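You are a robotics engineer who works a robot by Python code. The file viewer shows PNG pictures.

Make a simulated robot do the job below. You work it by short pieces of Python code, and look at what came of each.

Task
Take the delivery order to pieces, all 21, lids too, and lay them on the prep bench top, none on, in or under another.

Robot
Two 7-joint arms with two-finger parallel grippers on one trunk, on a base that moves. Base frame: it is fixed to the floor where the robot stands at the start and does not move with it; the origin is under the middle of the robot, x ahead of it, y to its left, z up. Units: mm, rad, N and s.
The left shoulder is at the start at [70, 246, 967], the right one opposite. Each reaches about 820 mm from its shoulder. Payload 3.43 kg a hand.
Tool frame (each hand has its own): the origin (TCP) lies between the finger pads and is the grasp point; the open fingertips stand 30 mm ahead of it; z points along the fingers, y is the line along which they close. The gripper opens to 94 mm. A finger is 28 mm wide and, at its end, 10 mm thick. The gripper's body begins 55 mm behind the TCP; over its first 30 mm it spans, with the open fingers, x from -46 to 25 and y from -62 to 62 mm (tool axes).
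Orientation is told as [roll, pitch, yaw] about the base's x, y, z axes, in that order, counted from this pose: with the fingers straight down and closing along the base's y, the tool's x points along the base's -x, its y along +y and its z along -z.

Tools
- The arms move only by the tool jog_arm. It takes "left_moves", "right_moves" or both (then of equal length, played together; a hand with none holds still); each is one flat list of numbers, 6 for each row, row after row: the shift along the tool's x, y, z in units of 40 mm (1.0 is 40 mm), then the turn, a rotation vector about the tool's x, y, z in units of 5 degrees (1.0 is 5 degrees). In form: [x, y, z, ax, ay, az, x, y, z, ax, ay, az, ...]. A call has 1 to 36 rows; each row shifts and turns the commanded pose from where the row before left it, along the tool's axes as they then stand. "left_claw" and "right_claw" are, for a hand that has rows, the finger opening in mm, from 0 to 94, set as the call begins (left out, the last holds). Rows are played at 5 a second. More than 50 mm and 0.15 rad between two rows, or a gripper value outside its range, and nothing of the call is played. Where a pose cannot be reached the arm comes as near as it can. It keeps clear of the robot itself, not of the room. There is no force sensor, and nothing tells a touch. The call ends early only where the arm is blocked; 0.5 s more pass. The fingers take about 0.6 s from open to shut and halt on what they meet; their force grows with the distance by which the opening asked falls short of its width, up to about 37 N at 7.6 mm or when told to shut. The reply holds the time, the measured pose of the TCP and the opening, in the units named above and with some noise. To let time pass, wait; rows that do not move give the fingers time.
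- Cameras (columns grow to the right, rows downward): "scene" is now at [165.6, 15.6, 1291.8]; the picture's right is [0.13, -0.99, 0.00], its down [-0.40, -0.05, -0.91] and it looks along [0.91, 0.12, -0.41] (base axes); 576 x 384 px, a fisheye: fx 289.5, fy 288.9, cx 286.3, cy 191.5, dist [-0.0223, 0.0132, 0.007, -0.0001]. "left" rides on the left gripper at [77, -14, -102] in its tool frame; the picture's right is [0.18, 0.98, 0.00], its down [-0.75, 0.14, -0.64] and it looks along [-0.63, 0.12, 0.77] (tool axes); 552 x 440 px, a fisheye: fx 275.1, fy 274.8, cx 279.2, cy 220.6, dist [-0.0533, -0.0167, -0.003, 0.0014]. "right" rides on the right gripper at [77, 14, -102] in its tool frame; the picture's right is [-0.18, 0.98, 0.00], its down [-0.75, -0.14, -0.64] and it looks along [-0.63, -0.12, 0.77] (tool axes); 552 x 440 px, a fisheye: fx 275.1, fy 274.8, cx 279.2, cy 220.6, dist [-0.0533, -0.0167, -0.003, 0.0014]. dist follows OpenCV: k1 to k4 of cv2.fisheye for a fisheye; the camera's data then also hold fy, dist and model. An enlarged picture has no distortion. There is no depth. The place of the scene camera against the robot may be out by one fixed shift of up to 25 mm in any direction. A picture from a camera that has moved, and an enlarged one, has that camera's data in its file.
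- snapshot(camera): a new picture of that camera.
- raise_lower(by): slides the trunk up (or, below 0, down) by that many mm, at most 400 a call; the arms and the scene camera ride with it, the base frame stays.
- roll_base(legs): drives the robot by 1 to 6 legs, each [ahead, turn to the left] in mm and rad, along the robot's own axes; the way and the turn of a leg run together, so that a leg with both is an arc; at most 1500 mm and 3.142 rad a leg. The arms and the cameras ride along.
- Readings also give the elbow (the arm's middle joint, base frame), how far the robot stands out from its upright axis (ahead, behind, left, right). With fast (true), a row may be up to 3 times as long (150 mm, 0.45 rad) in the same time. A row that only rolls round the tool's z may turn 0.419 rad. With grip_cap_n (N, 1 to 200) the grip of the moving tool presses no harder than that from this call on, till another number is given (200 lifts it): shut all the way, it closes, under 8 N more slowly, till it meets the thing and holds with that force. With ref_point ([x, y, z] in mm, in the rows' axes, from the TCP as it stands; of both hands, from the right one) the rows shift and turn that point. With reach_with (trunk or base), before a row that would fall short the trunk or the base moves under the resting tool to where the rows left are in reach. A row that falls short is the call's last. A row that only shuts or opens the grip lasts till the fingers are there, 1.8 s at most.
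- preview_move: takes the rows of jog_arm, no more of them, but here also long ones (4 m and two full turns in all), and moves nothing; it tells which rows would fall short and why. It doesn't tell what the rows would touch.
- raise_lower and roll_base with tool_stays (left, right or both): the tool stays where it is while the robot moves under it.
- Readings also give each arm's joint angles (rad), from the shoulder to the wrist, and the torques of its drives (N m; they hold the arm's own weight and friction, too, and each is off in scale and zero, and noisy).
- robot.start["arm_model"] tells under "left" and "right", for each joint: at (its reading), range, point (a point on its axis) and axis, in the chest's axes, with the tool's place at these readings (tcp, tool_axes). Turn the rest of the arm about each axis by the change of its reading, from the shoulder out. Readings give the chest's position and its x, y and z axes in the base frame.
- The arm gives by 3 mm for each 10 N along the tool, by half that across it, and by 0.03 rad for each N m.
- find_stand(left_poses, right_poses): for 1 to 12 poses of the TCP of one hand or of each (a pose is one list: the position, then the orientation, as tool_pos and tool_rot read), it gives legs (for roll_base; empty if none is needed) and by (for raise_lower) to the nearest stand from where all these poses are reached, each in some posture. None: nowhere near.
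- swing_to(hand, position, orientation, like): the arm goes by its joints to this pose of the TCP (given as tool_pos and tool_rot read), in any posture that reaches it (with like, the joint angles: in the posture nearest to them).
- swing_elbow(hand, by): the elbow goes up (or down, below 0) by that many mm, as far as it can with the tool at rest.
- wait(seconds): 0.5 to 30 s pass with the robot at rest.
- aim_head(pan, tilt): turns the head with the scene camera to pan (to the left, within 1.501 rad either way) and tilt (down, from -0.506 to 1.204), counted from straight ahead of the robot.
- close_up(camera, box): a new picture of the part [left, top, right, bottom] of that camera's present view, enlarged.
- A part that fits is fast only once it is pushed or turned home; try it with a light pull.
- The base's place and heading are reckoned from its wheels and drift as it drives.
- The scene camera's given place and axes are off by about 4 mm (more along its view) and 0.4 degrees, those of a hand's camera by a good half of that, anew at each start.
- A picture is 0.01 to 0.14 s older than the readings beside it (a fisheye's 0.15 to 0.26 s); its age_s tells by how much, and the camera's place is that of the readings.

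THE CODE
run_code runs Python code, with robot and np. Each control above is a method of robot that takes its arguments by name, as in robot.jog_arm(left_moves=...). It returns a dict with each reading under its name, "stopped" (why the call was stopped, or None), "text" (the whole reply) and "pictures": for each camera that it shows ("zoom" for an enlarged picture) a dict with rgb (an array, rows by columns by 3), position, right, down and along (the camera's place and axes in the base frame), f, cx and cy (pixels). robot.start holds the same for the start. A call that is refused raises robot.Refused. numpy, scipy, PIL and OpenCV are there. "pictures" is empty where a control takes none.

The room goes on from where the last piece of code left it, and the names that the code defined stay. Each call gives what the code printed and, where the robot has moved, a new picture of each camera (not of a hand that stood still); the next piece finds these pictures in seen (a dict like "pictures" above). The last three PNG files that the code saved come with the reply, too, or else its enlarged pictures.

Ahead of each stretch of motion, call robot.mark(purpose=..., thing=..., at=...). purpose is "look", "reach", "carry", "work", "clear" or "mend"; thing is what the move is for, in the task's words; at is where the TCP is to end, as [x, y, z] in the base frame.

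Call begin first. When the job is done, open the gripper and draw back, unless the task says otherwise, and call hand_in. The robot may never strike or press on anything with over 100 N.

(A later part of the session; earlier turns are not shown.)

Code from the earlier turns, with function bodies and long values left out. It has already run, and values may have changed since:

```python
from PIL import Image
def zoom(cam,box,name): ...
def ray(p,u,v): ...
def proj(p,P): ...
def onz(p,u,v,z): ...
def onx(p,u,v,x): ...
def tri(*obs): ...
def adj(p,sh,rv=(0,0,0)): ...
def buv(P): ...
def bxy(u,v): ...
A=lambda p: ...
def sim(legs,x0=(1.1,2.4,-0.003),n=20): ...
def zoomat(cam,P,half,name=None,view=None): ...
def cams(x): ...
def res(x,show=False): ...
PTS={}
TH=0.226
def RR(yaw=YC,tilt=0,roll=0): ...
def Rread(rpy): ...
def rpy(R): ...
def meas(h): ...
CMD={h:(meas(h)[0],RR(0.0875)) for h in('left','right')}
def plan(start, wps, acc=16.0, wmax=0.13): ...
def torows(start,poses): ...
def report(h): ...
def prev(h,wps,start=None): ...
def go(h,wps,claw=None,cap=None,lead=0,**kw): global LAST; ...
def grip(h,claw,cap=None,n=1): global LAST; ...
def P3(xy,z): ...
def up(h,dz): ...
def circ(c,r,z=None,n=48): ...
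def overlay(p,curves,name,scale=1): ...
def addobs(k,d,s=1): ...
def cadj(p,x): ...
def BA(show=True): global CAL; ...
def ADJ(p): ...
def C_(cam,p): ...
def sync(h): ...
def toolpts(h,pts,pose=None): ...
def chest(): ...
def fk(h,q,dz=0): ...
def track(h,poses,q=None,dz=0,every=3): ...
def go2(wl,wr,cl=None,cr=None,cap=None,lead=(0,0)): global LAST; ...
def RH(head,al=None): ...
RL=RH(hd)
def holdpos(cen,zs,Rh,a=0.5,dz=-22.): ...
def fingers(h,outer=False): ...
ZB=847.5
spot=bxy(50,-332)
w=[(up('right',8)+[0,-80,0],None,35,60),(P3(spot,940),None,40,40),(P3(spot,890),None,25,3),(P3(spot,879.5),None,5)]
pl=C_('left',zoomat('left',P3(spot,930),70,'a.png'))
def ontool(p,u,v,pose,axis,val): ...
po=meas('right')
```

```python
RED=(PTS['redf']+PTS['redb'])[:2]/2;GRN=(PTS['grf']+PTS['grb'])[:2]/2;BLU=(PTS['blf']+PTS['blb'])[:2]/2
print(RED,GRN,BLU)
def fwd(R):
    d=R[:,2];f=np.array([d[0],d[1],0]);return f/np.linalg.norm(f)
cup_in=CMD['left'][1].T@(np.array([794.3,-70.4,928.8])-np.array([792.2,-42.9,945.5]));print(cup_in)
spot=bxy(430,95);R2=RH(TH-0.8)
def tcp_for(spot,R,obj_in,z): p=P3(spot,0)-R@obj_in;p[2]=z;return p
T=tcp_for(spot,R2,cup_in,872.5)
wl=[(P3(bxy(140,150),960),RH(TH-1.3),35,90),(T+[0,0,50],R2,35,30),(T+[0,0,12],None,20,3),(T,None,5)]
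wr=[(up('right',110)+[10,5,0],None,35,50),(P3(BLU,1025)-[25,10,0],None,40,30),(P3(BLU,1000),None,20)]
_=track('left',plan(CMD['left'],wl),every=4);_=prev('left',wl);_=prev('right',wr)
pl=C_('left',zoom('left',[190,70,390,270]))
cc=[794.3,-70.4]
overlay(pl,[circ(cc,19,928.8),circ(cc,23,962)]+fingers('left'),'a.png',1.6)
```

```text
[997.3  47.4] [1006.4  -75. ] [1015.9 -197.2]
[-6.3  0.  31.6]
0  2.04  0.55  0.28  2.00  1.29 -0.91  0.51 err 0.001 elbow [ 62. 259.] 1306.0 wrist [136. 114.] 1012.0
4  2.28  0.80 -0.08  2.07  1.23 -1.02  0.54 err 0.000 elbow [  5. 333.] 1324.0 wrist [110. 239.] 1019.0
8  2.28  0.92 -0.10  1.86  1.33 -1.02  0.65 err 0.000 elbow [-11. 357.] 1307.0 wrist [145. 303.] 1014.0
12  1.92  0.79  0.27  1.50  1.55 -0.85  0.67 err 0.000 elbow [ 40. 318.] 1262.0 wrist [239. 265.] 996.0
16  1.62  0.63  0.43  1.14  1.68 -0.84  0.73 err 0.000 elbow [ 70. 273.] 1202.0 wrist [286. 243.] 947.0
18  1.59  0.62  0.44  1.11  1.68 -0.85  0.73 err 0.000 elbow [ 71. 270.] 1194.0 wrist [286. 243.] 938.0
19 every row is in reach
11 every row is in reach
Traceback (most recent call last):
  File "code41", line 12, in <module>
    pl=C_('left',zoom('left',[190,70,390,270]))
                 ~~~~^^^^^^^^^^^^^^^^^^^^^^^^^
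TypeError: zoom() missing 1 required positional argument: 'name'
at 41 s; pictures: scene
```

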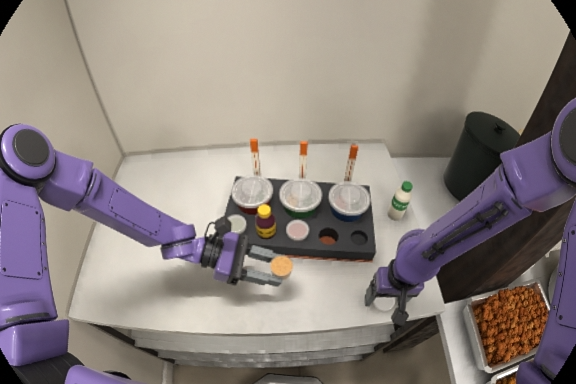

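```python
def zoom(cam,box,name=None):
    p=robot.close_up(camera=cam,box=box)["pictures"]["zoom"]
    if name:Image.fromarray(p['rgb']).save(name)
    return p
pl=C_('left',zoom('left',[190,70,390,270]))
cc=[794.3,-70.4]
overlay(pl,[circ(cc,19,928.8),circ(cc,23,962)]+fingers('left'),'a.png',1.4)
robot.mark(purpose="carry",thing="tan sauce cup",at=T.tolist())
go2(wl,wr)
ps=ADJ(zoomat('scene',P3(spot,870)+[-40,30,0],40))
overlay(ps,[circ(spot,19,ZB)]+fingers('left'),'b.png',1.4)
pl=C_('left',zoom('left',[190,70,390,270],'c.png'))
```

```text
left t 45.2 pos [1043.   207.7  873.1] rot [0.0, 1.222, 2.563] err [0.9 1.2 0.6] [-0. -0. -5.] gap 40.6 elbow uv [ 70. 271.] 1194.8 chest z 1215.3 stopped None
   q [1.592, 0.62, 0.431, 1.108, 1.674, -0.855, 0.745] tau [17.07, -2.15, 3.12, -4.44, 0.38, -0.25, 0.0]
right t 45.2 pos [1015.5 -197.9 1000.5] rot [-0.001, 0.002, 0.08] err [-0.4 -0.7  0.5] [-1.  2.  2.] gap 70.2 elbow uv [   9. -384.] 1321.1 chest z 1215.3 stopped None
   q [2.035, 0.079, 0.595, 1.129, -0.279, -1.29, 0.929] tau [14.73, 1.01, 2.72, -8.05, -0.09, 0.02, 0.0]
at 45 s; pictures: scene, right, left, a.png, b.png, c.png
```

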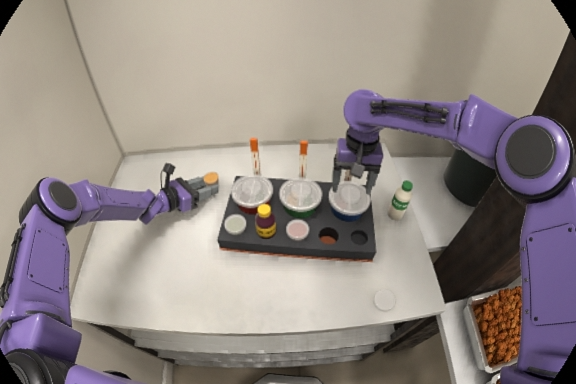

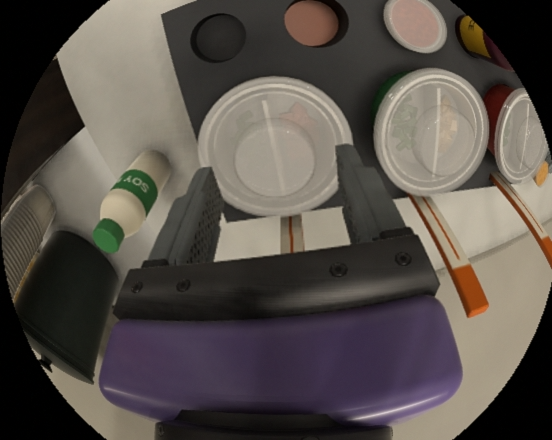

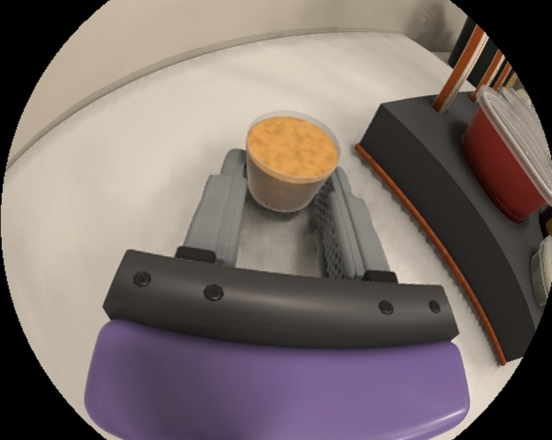

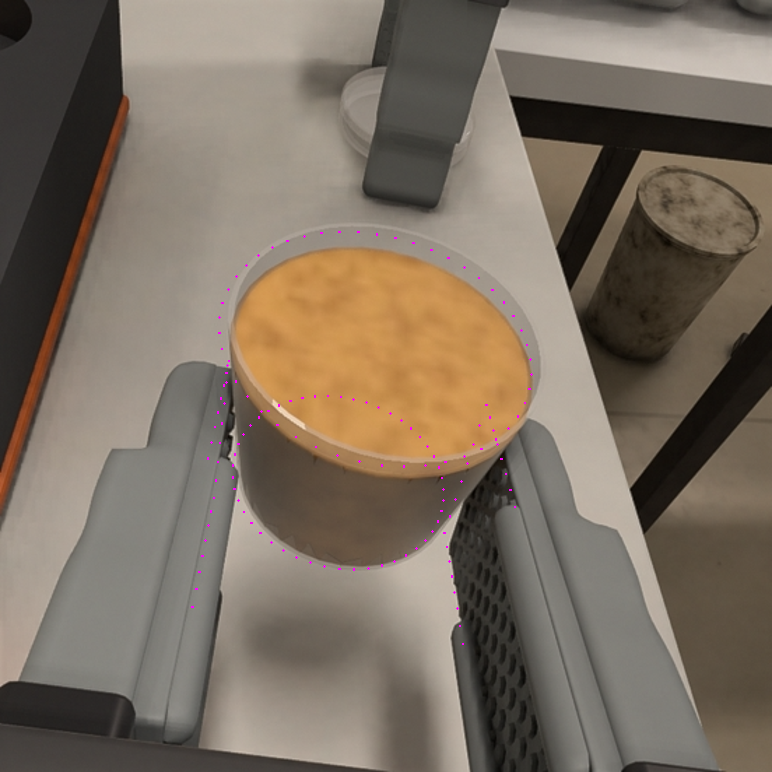

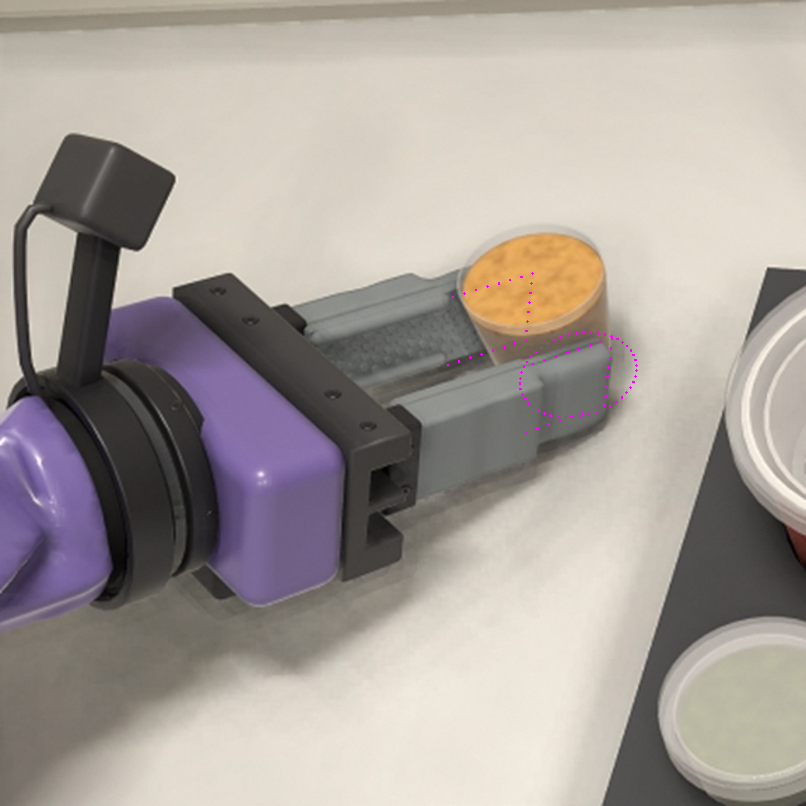

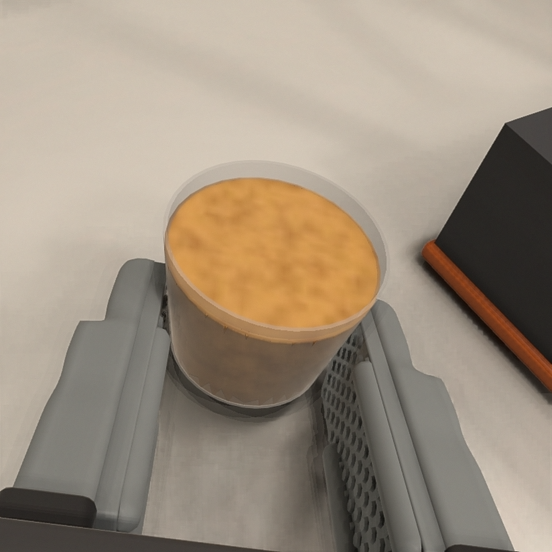

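```python
go('left',[(up('left',-2.5),None,3)])
robot.mark(purpose="clear",thing="tan sauce cup",at=CMD['left'][0].tolist())
grip('left',46)
pl=C_('left',zoom('left',[190,70,390,270],'a.png'))
pr=C_('right',zoom('right',[185,55,365,235]))
cur=[circ(BLU,53.3,938),circ(BLU,53.3,929),circ(BLU,26,951),PTS['blf'],PTS['blb']]+fingers('right')
overlay(pr,cur,'b.png',1.7)
```

```text
left t 45.7 pos [1042.9  207.7  873. ] rot [0.002, 1.227, 2.562] err [0.8 1.2 3. ] [-3. -4. -7.] gap 40.6 elbow uv [ 70. 272.] 1190.2 chest z 1215.0 stopped None
   q [1.583, 0.618, 0.436, 1.098, 1.674, -0.862, 0.75] tau [14.41, -2.1, 2.46, -3.49, -0.01, 0.07, 0.05]
left t 46.3 pos [1041.6  207.5  873. ] rot [-0.008, 1.23, 2.553] err [-0.5  1.   3. ] [-2. -8. -7.] gap 45.7 elbow uv [ 70. 272.] 1190.2 chest z 1215.0 stopped None
   q [1.585, 0.62, 0.436, 1.101, 1.674, -0.862, 0.745] tau [14.63, -0.97, 1.62, -4.73, 0.11, 0.36, -0.15]
at 46 s; pictures: scene, left, a.png, b.png
```

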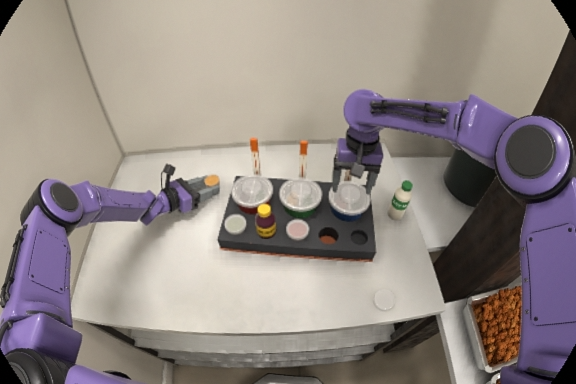

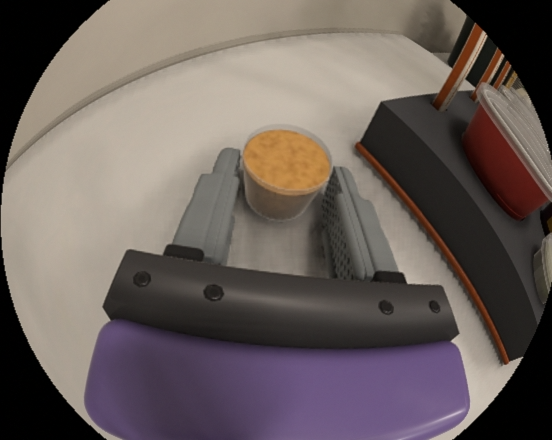

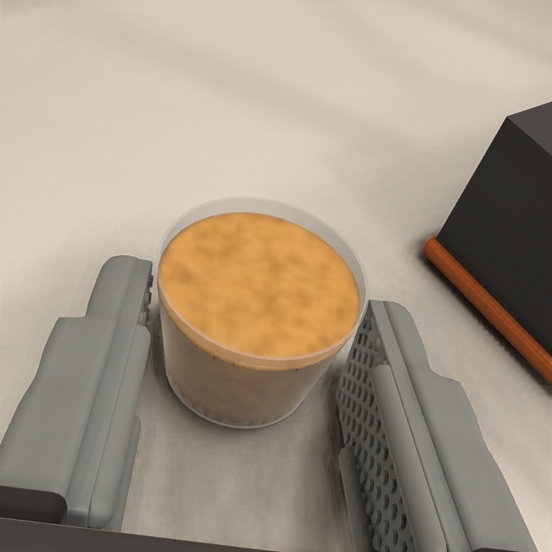

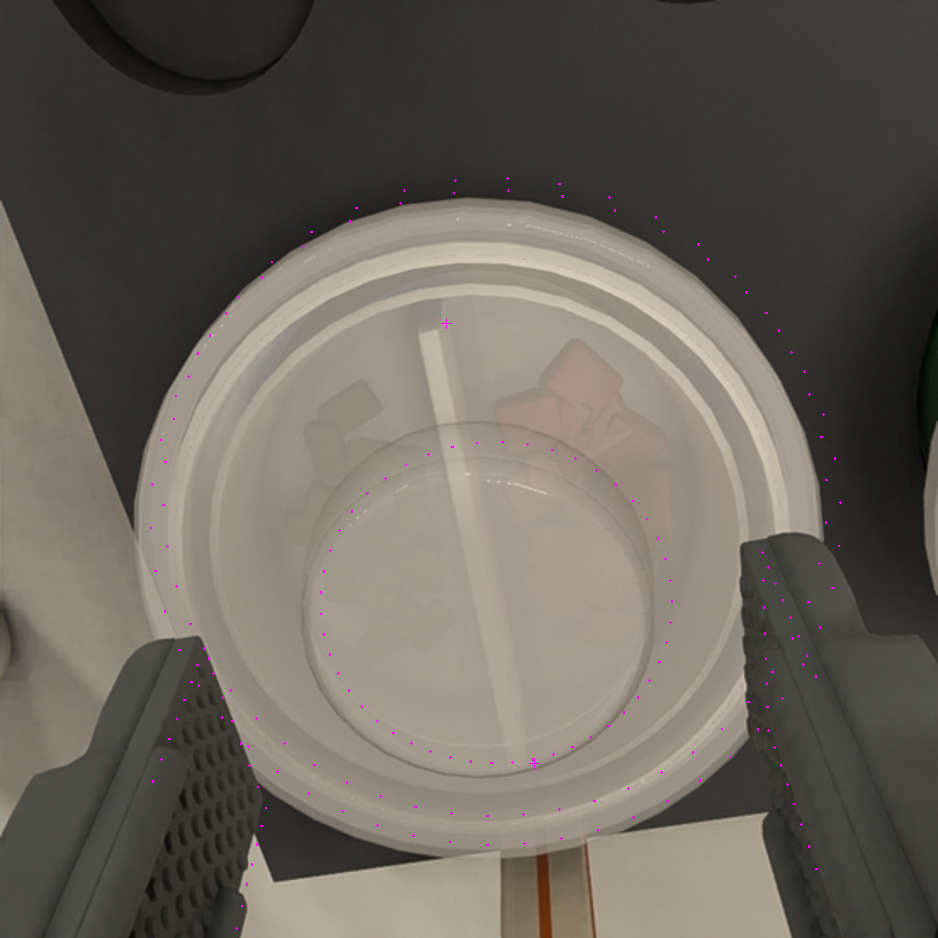

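```python
sync('right');kb=np.array([1018,-199.4])
Rc=CMD['left'][1]
STB=np.array([790.,-70,1035])   # lifter's TCP with a bowl
wl=[(CMD['left'][0]-Rc[:,2]*45+[0,0,12],None,22,25),(P3(bxy(230,190),950),RH(TH-1.2),35,60),(P3([783,75],985),RL,35)]
wr=[(P3(kb,985),None,12,5),(P3(kb,971.5),None,8)]
robot.mark(purpose="reach",thing="lid of the blue bowl",at=[*kb,971.5])
go2(wl,wr,cl=94,lead=(1,2))
grip('right',0,cap=30)
pr=C_('right',zoom('right',[185,75,365,255],'a.png'))
pl=C_('left',zoomat('left',P3(BLU,940),45,'b.png'))
```

```text
left t 50.7 pos [783.1  75.6 985.2] rot [0.007, 1.218, 1.653] err [0.1 0.6 0.2] [ 4.  3. -2.] gap 94.0 elbow uv [ 19. 302.] 1343.3 chest z 1217.3 stopped None
   q [2.302, 0.677, -0.021, 1.977, 1.089, -1.196, 0.792] tau [12.74, -5.9, 3.67, -2.49, 0.45, -0.47, 0.02]
right t 50.7 pos [1018.2 -199.8  976.3] rot [-0.001, -0.002, 0.08] err [ 0.2 -0.4  4.8] [-1. -2.  2.] gap 70.2 elbow uv [  11. -385.] 1309.6 chest z 1217.3 stopped None
   q [1.972, 0.079, 0.6, 1.101, -0.326, -1.253, 0.92] tau [10.34, -0.2, 1.61, -3.94, 0.05, 0.18, 0.01]
right t 52.0 pos [1018.3 -198.7  976.3] rot [-0.001, -0.004, 0.078] err [0.3 0.7 4.8] [-1. -4. -0.] gap 52.1 elbow uv [  14. -384.] 1309.3 chest z 1217.3 stopped None
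   q [1.976, 0.079, 0.599, 1.107, -0.328, -1.246, 0.922] tau [9.67, 0.2, 1.17, -3.14, -0.07, 0.03, 0.0]
at 52 s; pictures: scene, right, left, a.png, b.png
```

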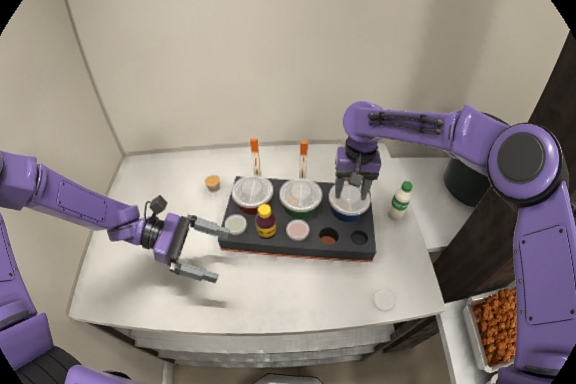

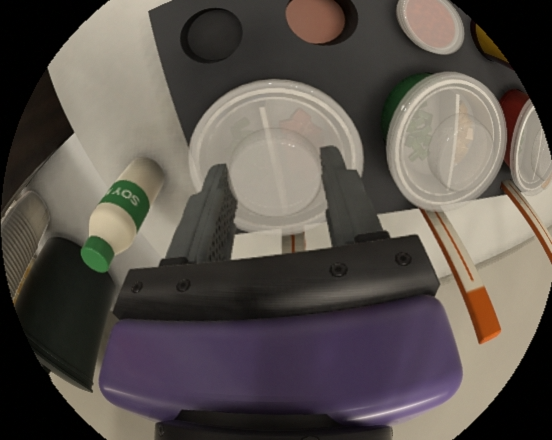

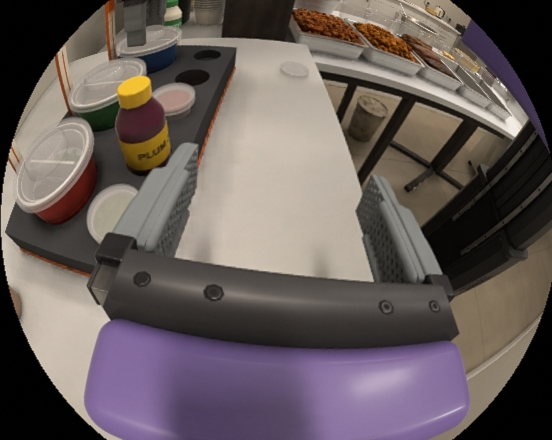

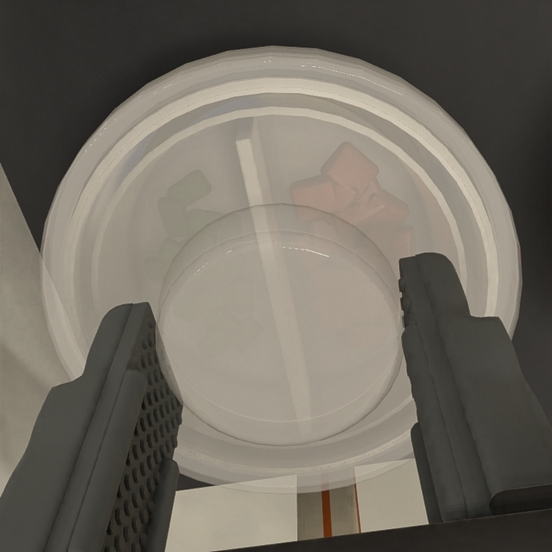

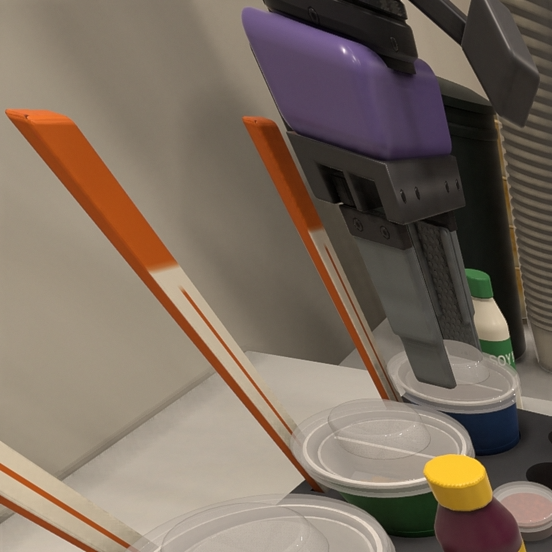

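```python
robot.mark(purpose="carry",thing="blue bowl with its lid",at=STB.tolist())
go('right',[(P3(kb,1005),None,7,10),(P3(kb,1032),None,12)])
ps=ADJ(zoomat('scene',P3(BLU,950),35,'a.png'))
pl=C_('left',zoomat('left',P3(BLU,960),35,'b.png'))
pr=C_('right',zoom('right',[185,55,365,235],'c.png'))
```

```text
right t 53.8 pos [1019.9 -199.1 1030.7] rot [0.001, 0.002, 0.078] err [ 1.9  0.3 -1.3] [ 1.  2. -0.] gap 52.1 elbow uv [   2. -382.] 1335.7 chest z 1216.5 stopped None
   q [2.077, 0.091, 0.613, 1.119, -0.248, -1.36, 0.942] tau [16.28, 2.26, 3.07, -9.29, -0.02, -0.02, -0.03]
at 54 s; pictures: scene, right, a.png, b.png, c.png
```

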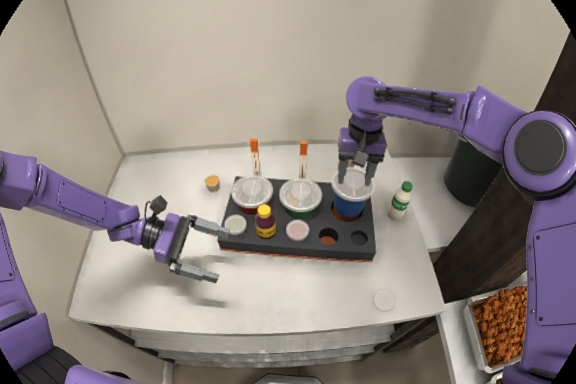

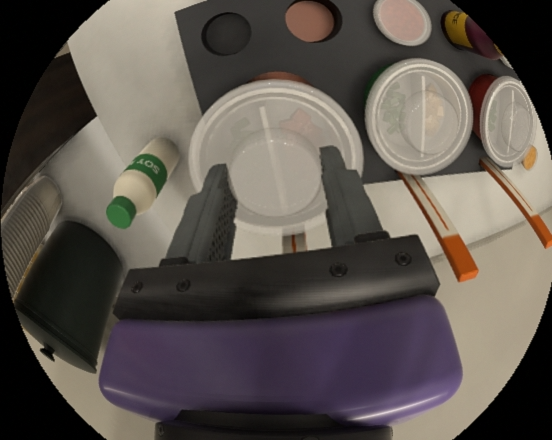

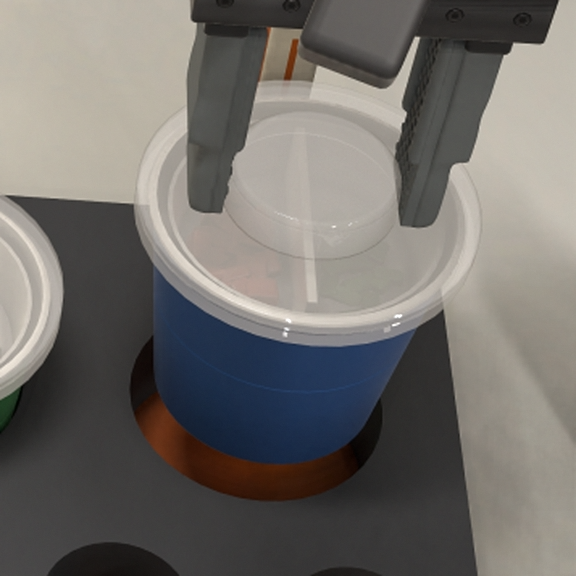

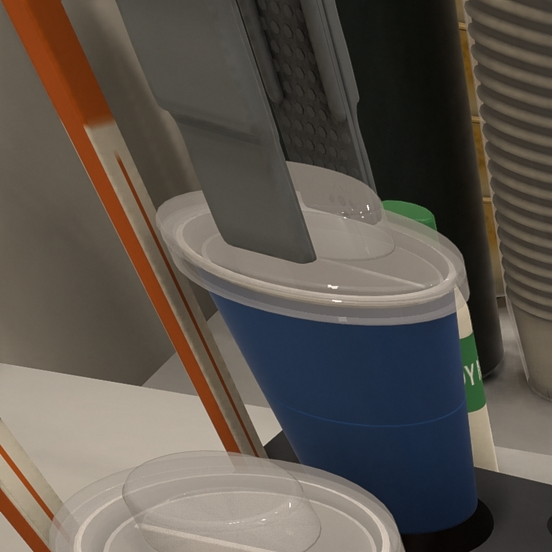

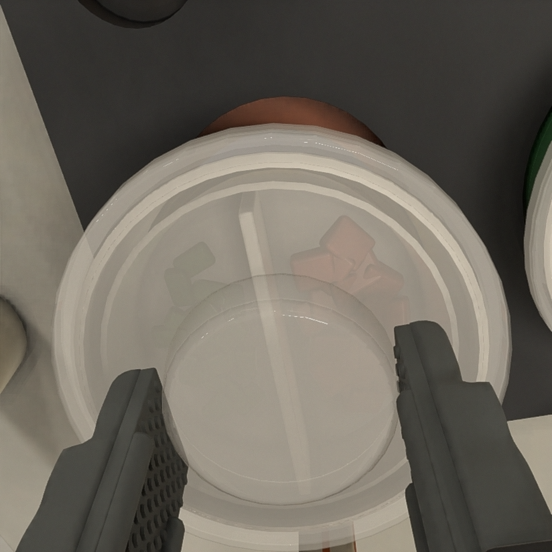

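```python
cb=np.array([1018.5,-198.5])
cur=[circ(cb,53,1000.5),circ(cb,53,991),circ(cb,37.5,908.5),circ(cb,42,952),circ(cb,26,1014)]
overlay(ps,cur,'a.png',1.6);overlay(pl,cur,'b.png',1.6)
```

```text
at 54 s; pictures: a.png, b.png
```

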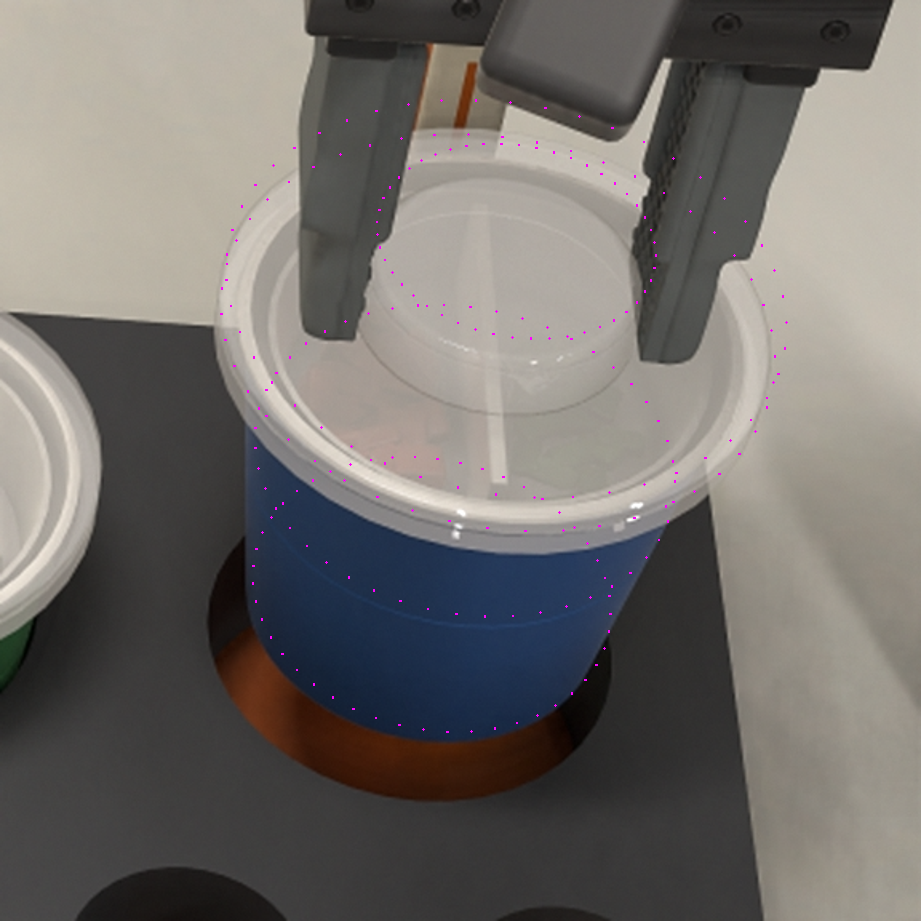

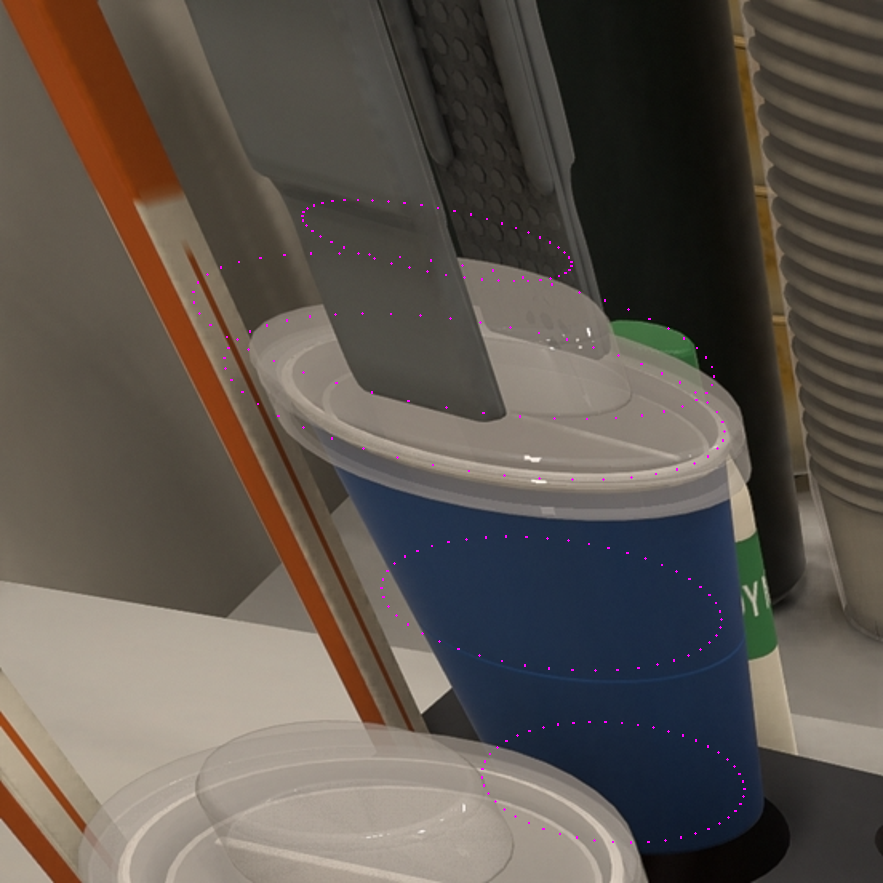

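```python
cb=np.array([1016.5,-198])
cur=[circ(cb,53,994.5),circ(cb,53,986),circ(cb,38,908),circ(cb,42.5,951),circ(cb,26,1009)]+fingers('right')+fingers('right',True)+[circ(GRN,53,939),circ(GRN,26,953),circ(BLU,43,894)]
overlay(ps,cur,'a.png',1.6);overlay(pl,cur,'b.png',1.6);overlay(pr,cur,'c.png',1.6)
```

```text
at 54 s; pictures: a.png, b.png, c.png
```

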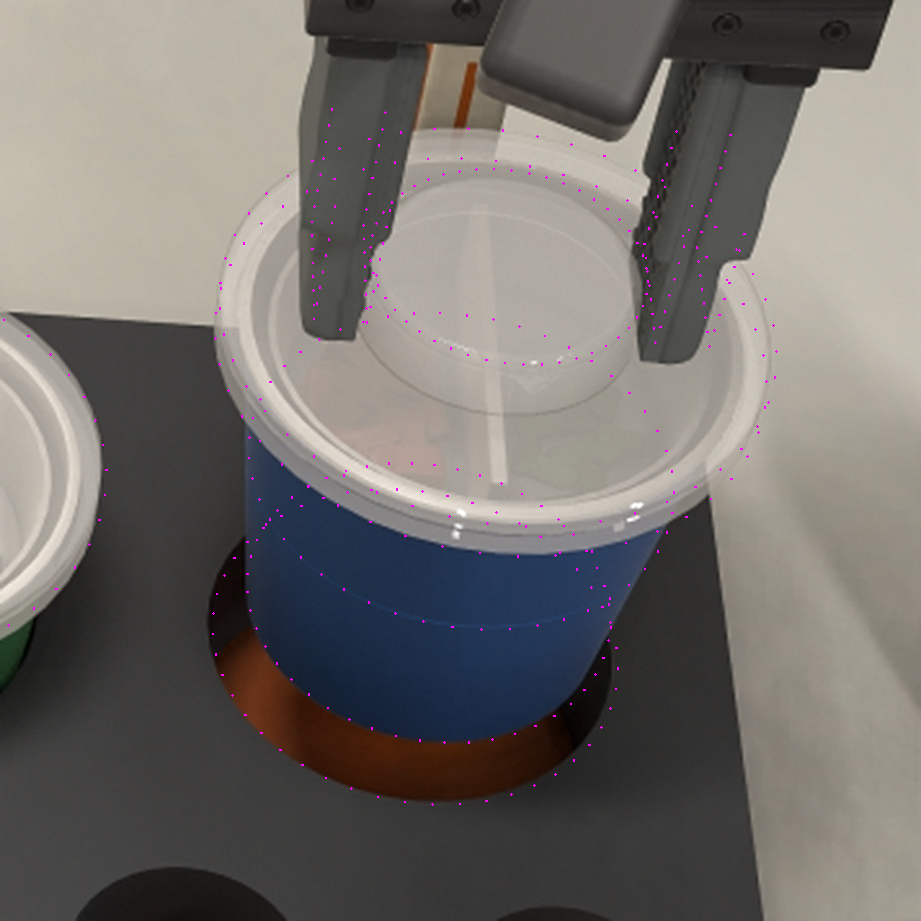

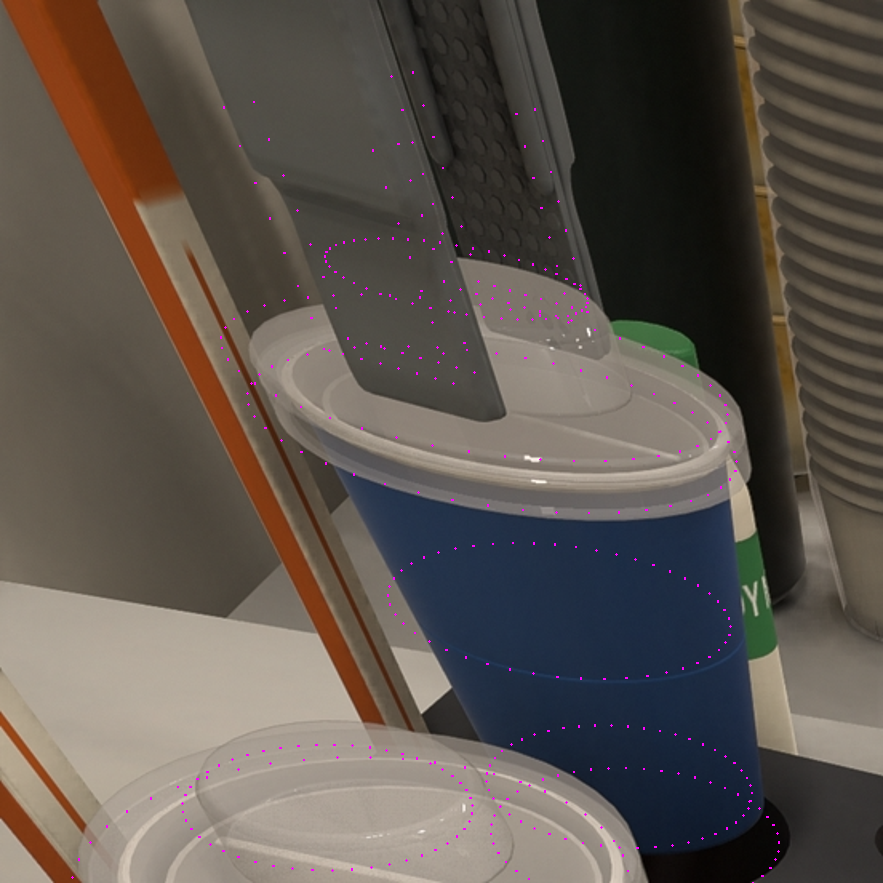

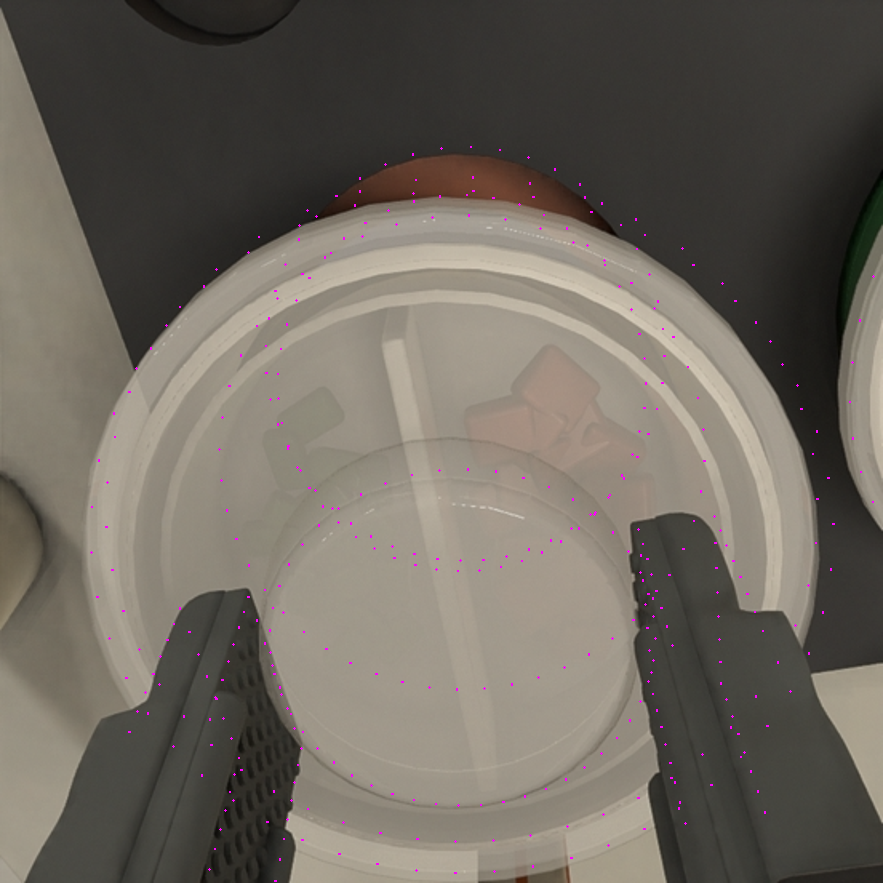

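```python
STB=np.array([790.,-70,1017])
def bowlhold(cen,zb,Rh,a=9,h=20): return P3(cen,zb+h)+fwd(Rh)*a-30*Rh[:,2]
HP=bowlhold(STB,STB[2]-119,RL);print(HP)
wr=[(P3([985,-199],1056),None,25,20),(P3([850,-165],1052),None,35,70),(STB,None,25)]
wl=[(HP-RL[:,2]*62,RL,20)]
go2(wl,wr,lead=(8,0))
pl=C_('left',zoom('left',[150,10,430,290]))
ps=ADJ(zoomat('scene',STB+[0,30,-60],50))
pr=C_('right',zoom('right',[180,50,440,290]))
def bowlcur(c,zb): return [circ(c,53,zb+86.5),circ(c,53,zb+78),circ(c,38,zb),circ(c,42.5,zb+43)]
p_=meas('right')[0]
cur=bowlcur(p_,p_[2]-119)+fingers('left')+fingers('right',True)
overlay(pl,cur,'a.png',1.7);overlay(pr,cur,'b.png',1.7);overlay(ps,cur,'c.png',1.7)
```

```text
[788.5 -50.9 928.3]
left t 57.6 pos [784.5   7.7 948.6] rot [0.012, 1.218, 1.659] err [ 0.5  0.5 -0.9] [ 3.  4. -1.] gap 94.0 elbow uv [ 45. 281.] 1311.4 chest z 1216.3 stopped None
   q [2.098, 0.625, 0.185, 1.993, 1.162, -0.995, 0.613] tau [14.32, -2.81, 3.52, -0.9, 0.31, -0.4, -0.08]
right t 57.6 pos [ 790.1  -70.8 1015.9] rot [0.001, 0.002, 0.078] err [ 0.1 -0.8 -1.1] [ 1.  2. -0.] gap 52.1 elbow uv [ -57. -304.] 1419.8 chest z 1216.3 stopped None
   q [2.436, -0.145, 0.787, 1.798, -0.304, -0.944, 1.379] tau [10.44, 8.95, 2.47, -8.02, -0.11, 0.05, 0.0]
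at 58 s; pictures: scene, right, left, a.png, b.png, c.png
```

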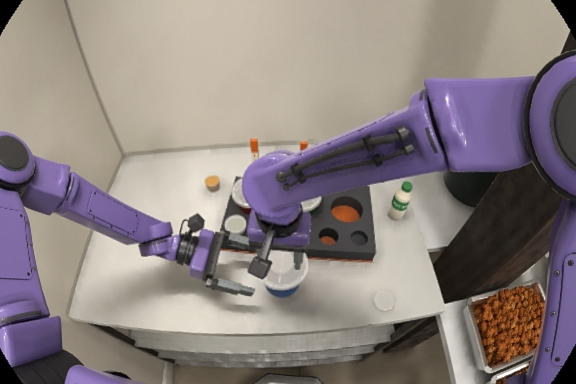

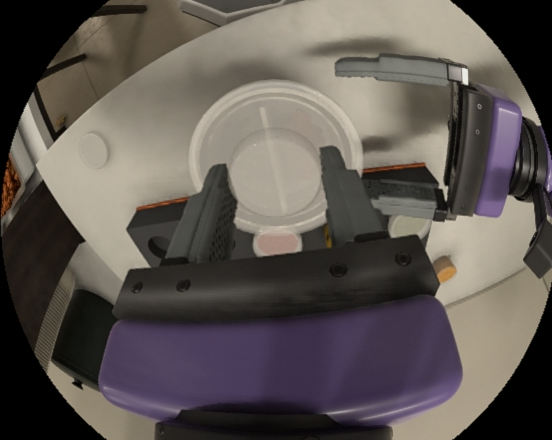

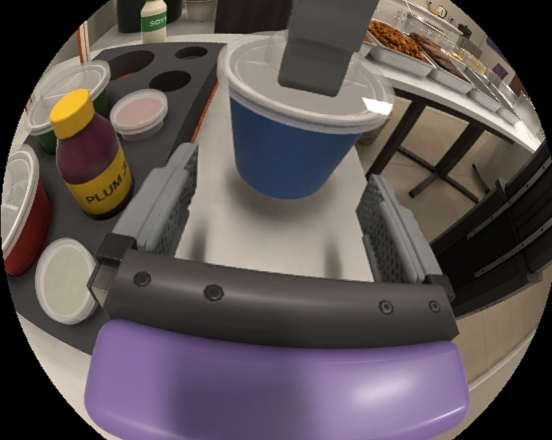

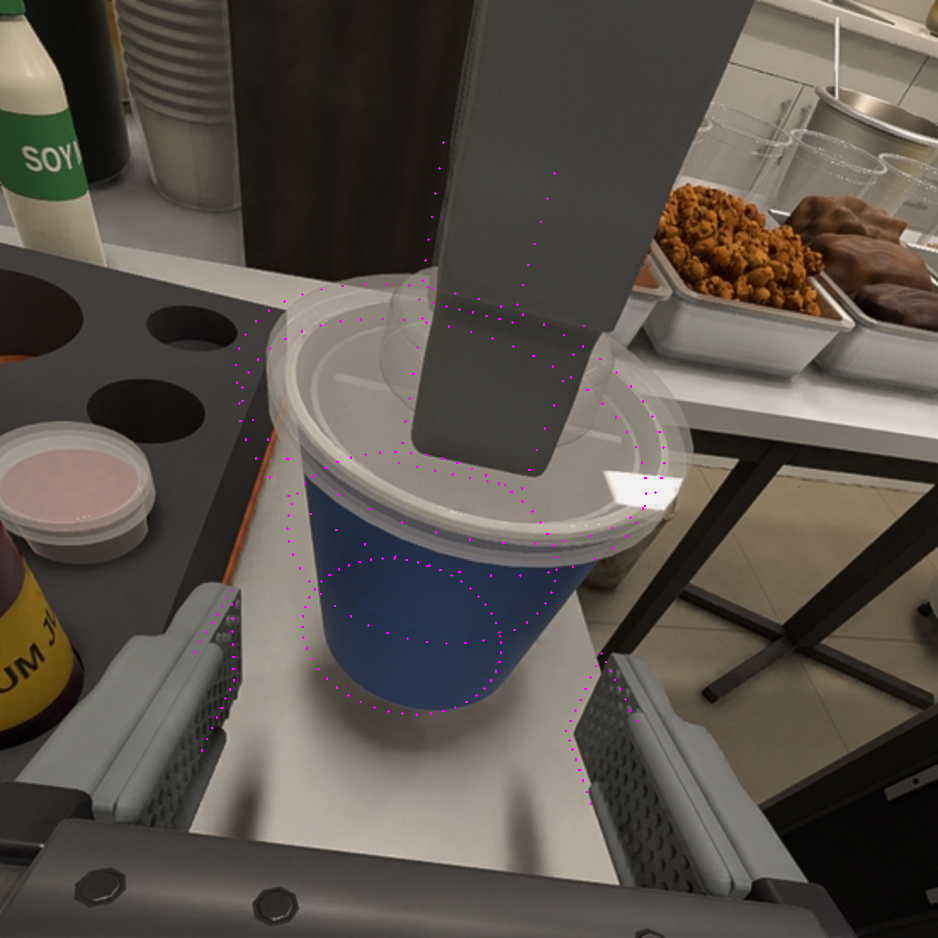

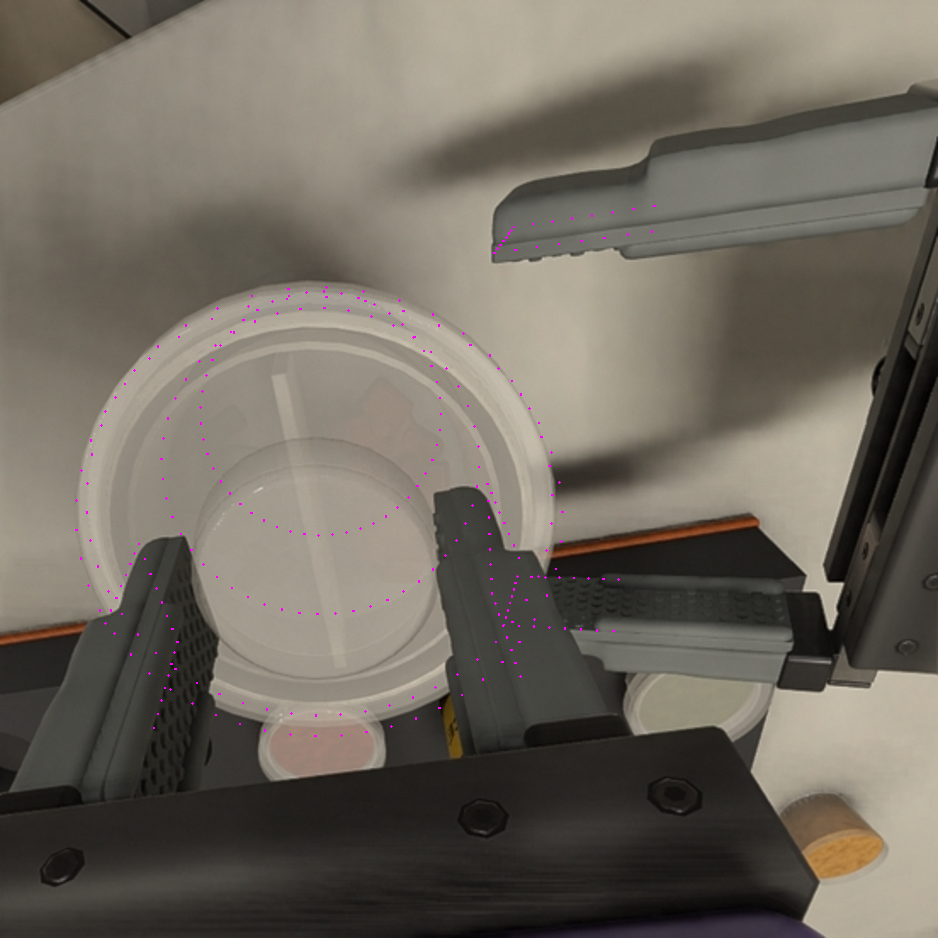

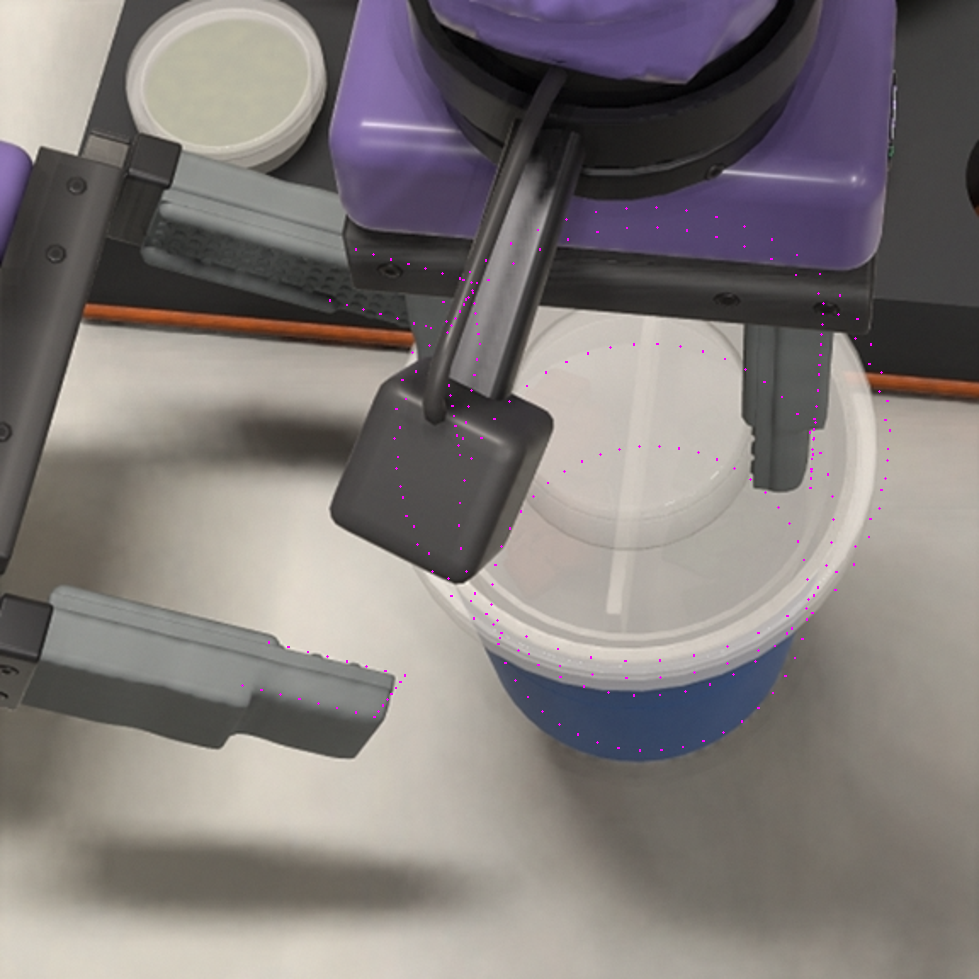

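```python
CAL['left'][0]-=1.3
HP2=HP+[-5,-0.5,0]
robot.mark(purpose="reach",thing="blue bowl",at=HP2.tolist())
go('left',[(HP2-RL[:,2]*45,None,12,8),(HP2,None,16)])
pl=C_('left',zoom('left',[150,10,430,290],'a.png'))
grip('left',0,cap=34)
pl=C_('left',zoom('left',[150,10,430,290],'b.png'))
pr=C_('right',zoom('right',[180,50,440,290],'c.png'))
```

```text
left t 59.2 pos [782.8 -50.2 927.9] rot [0.008, 1.217, 1.654] err [-0.7  1.2 -0.4] [ 4.  3. -2.] gap 94.0 elbow uv [ 69. 253.] 1285.7 chest z 1218.1 stopped None
   q [1.946, 0.552, 0.347, 1.979, 1.258, -0.855, 0.468] tau [14.63, -1.89, 3.99, -0.4, 0.17, -0.61, 0.03]
left t 60.3 pos [784.2 -50.9 929.2] rot [0.008, 1.218, 1.658] err [0.7 0.5 0.9] [3. 3. 2.] gap 81.7 elbow uv [ 69. 256.] 1285.7 chest z 1218.1 stopped None
   q [1.943, 0.555, 0.349, 1.979, 1.262, -0.853, 0.464] tau [12.86, -2.34, 3.96, 0.51, -0.31, -0.96, -0.22]
at 60 s; pictures: scene, left, a.png, b.png, c.png
```

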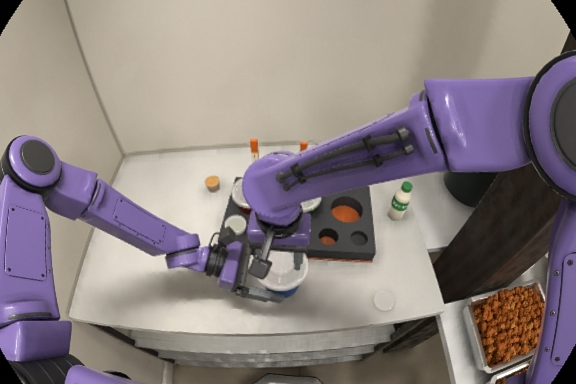

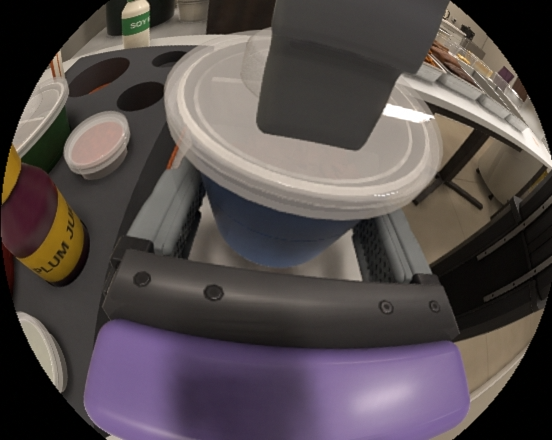

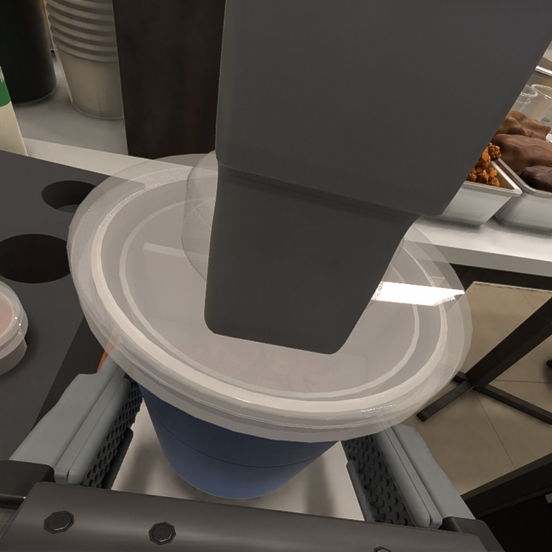

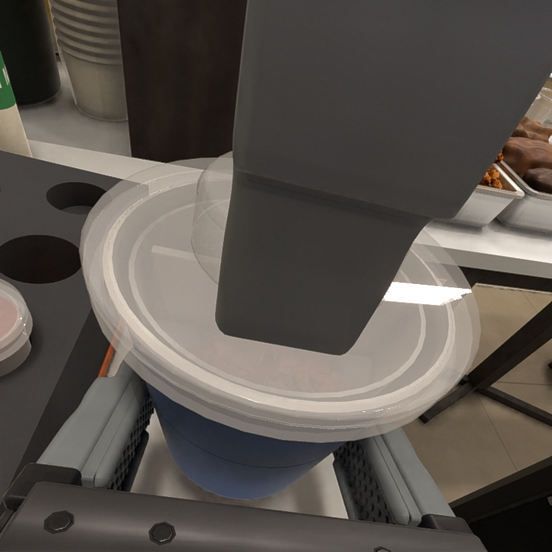

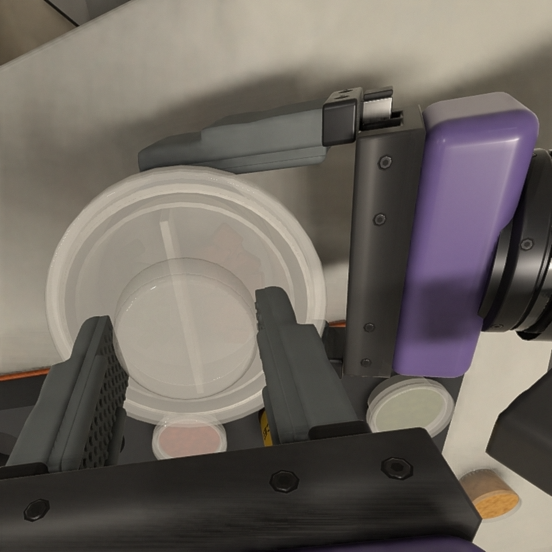

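```python
robot.mark(purpose="work",thing="lid of the blue bowl",at=up('right',28).tolist())
go('right',[(up('right',28),None,3.5)])
report('left')
pl=C_('left',zoom('left',[150,10,430,290],'b.png'))
pr=C_('right',zoom('right',[180,50,440,290],'c.png'))
```

```text
right t 62.5 pos [ 791.2  -70.2 1043.1] rot [0.0, 0.002, 0.077] err [ 1.2 -0.2 -1.9] [-0.  2. -1.] gap 52.1 elbow uv [ -62. -314.] 1427.8 chest z 1216.4 stopped None
   q [2.475, -0.103, 0.822, 1.794, -0.267, -1.025, 1.395] tau [9.81, 8.59, 2.5, -7.97, 0.01, -0.03, -0.04]
left t 62.5 pos [784.2 -50.2 927.4] rot [-0.012, 1.218, 1.64] err [ 0.7  1.2 -0.9] [ 4. -4.  2.] gap 81.7 elbow uv [ 70. 259.] 1280.7 chest z 1216.4 stopped None
   q [1.948, 0.557, 0.349, 1.984, 1.26, -0.848, 0.456] tau [14.66, -2.24, 4.89, -0.72, 0.45, -0.93, 0.02]
at 62 s; pictures: scene, right, b.png, c.png
```

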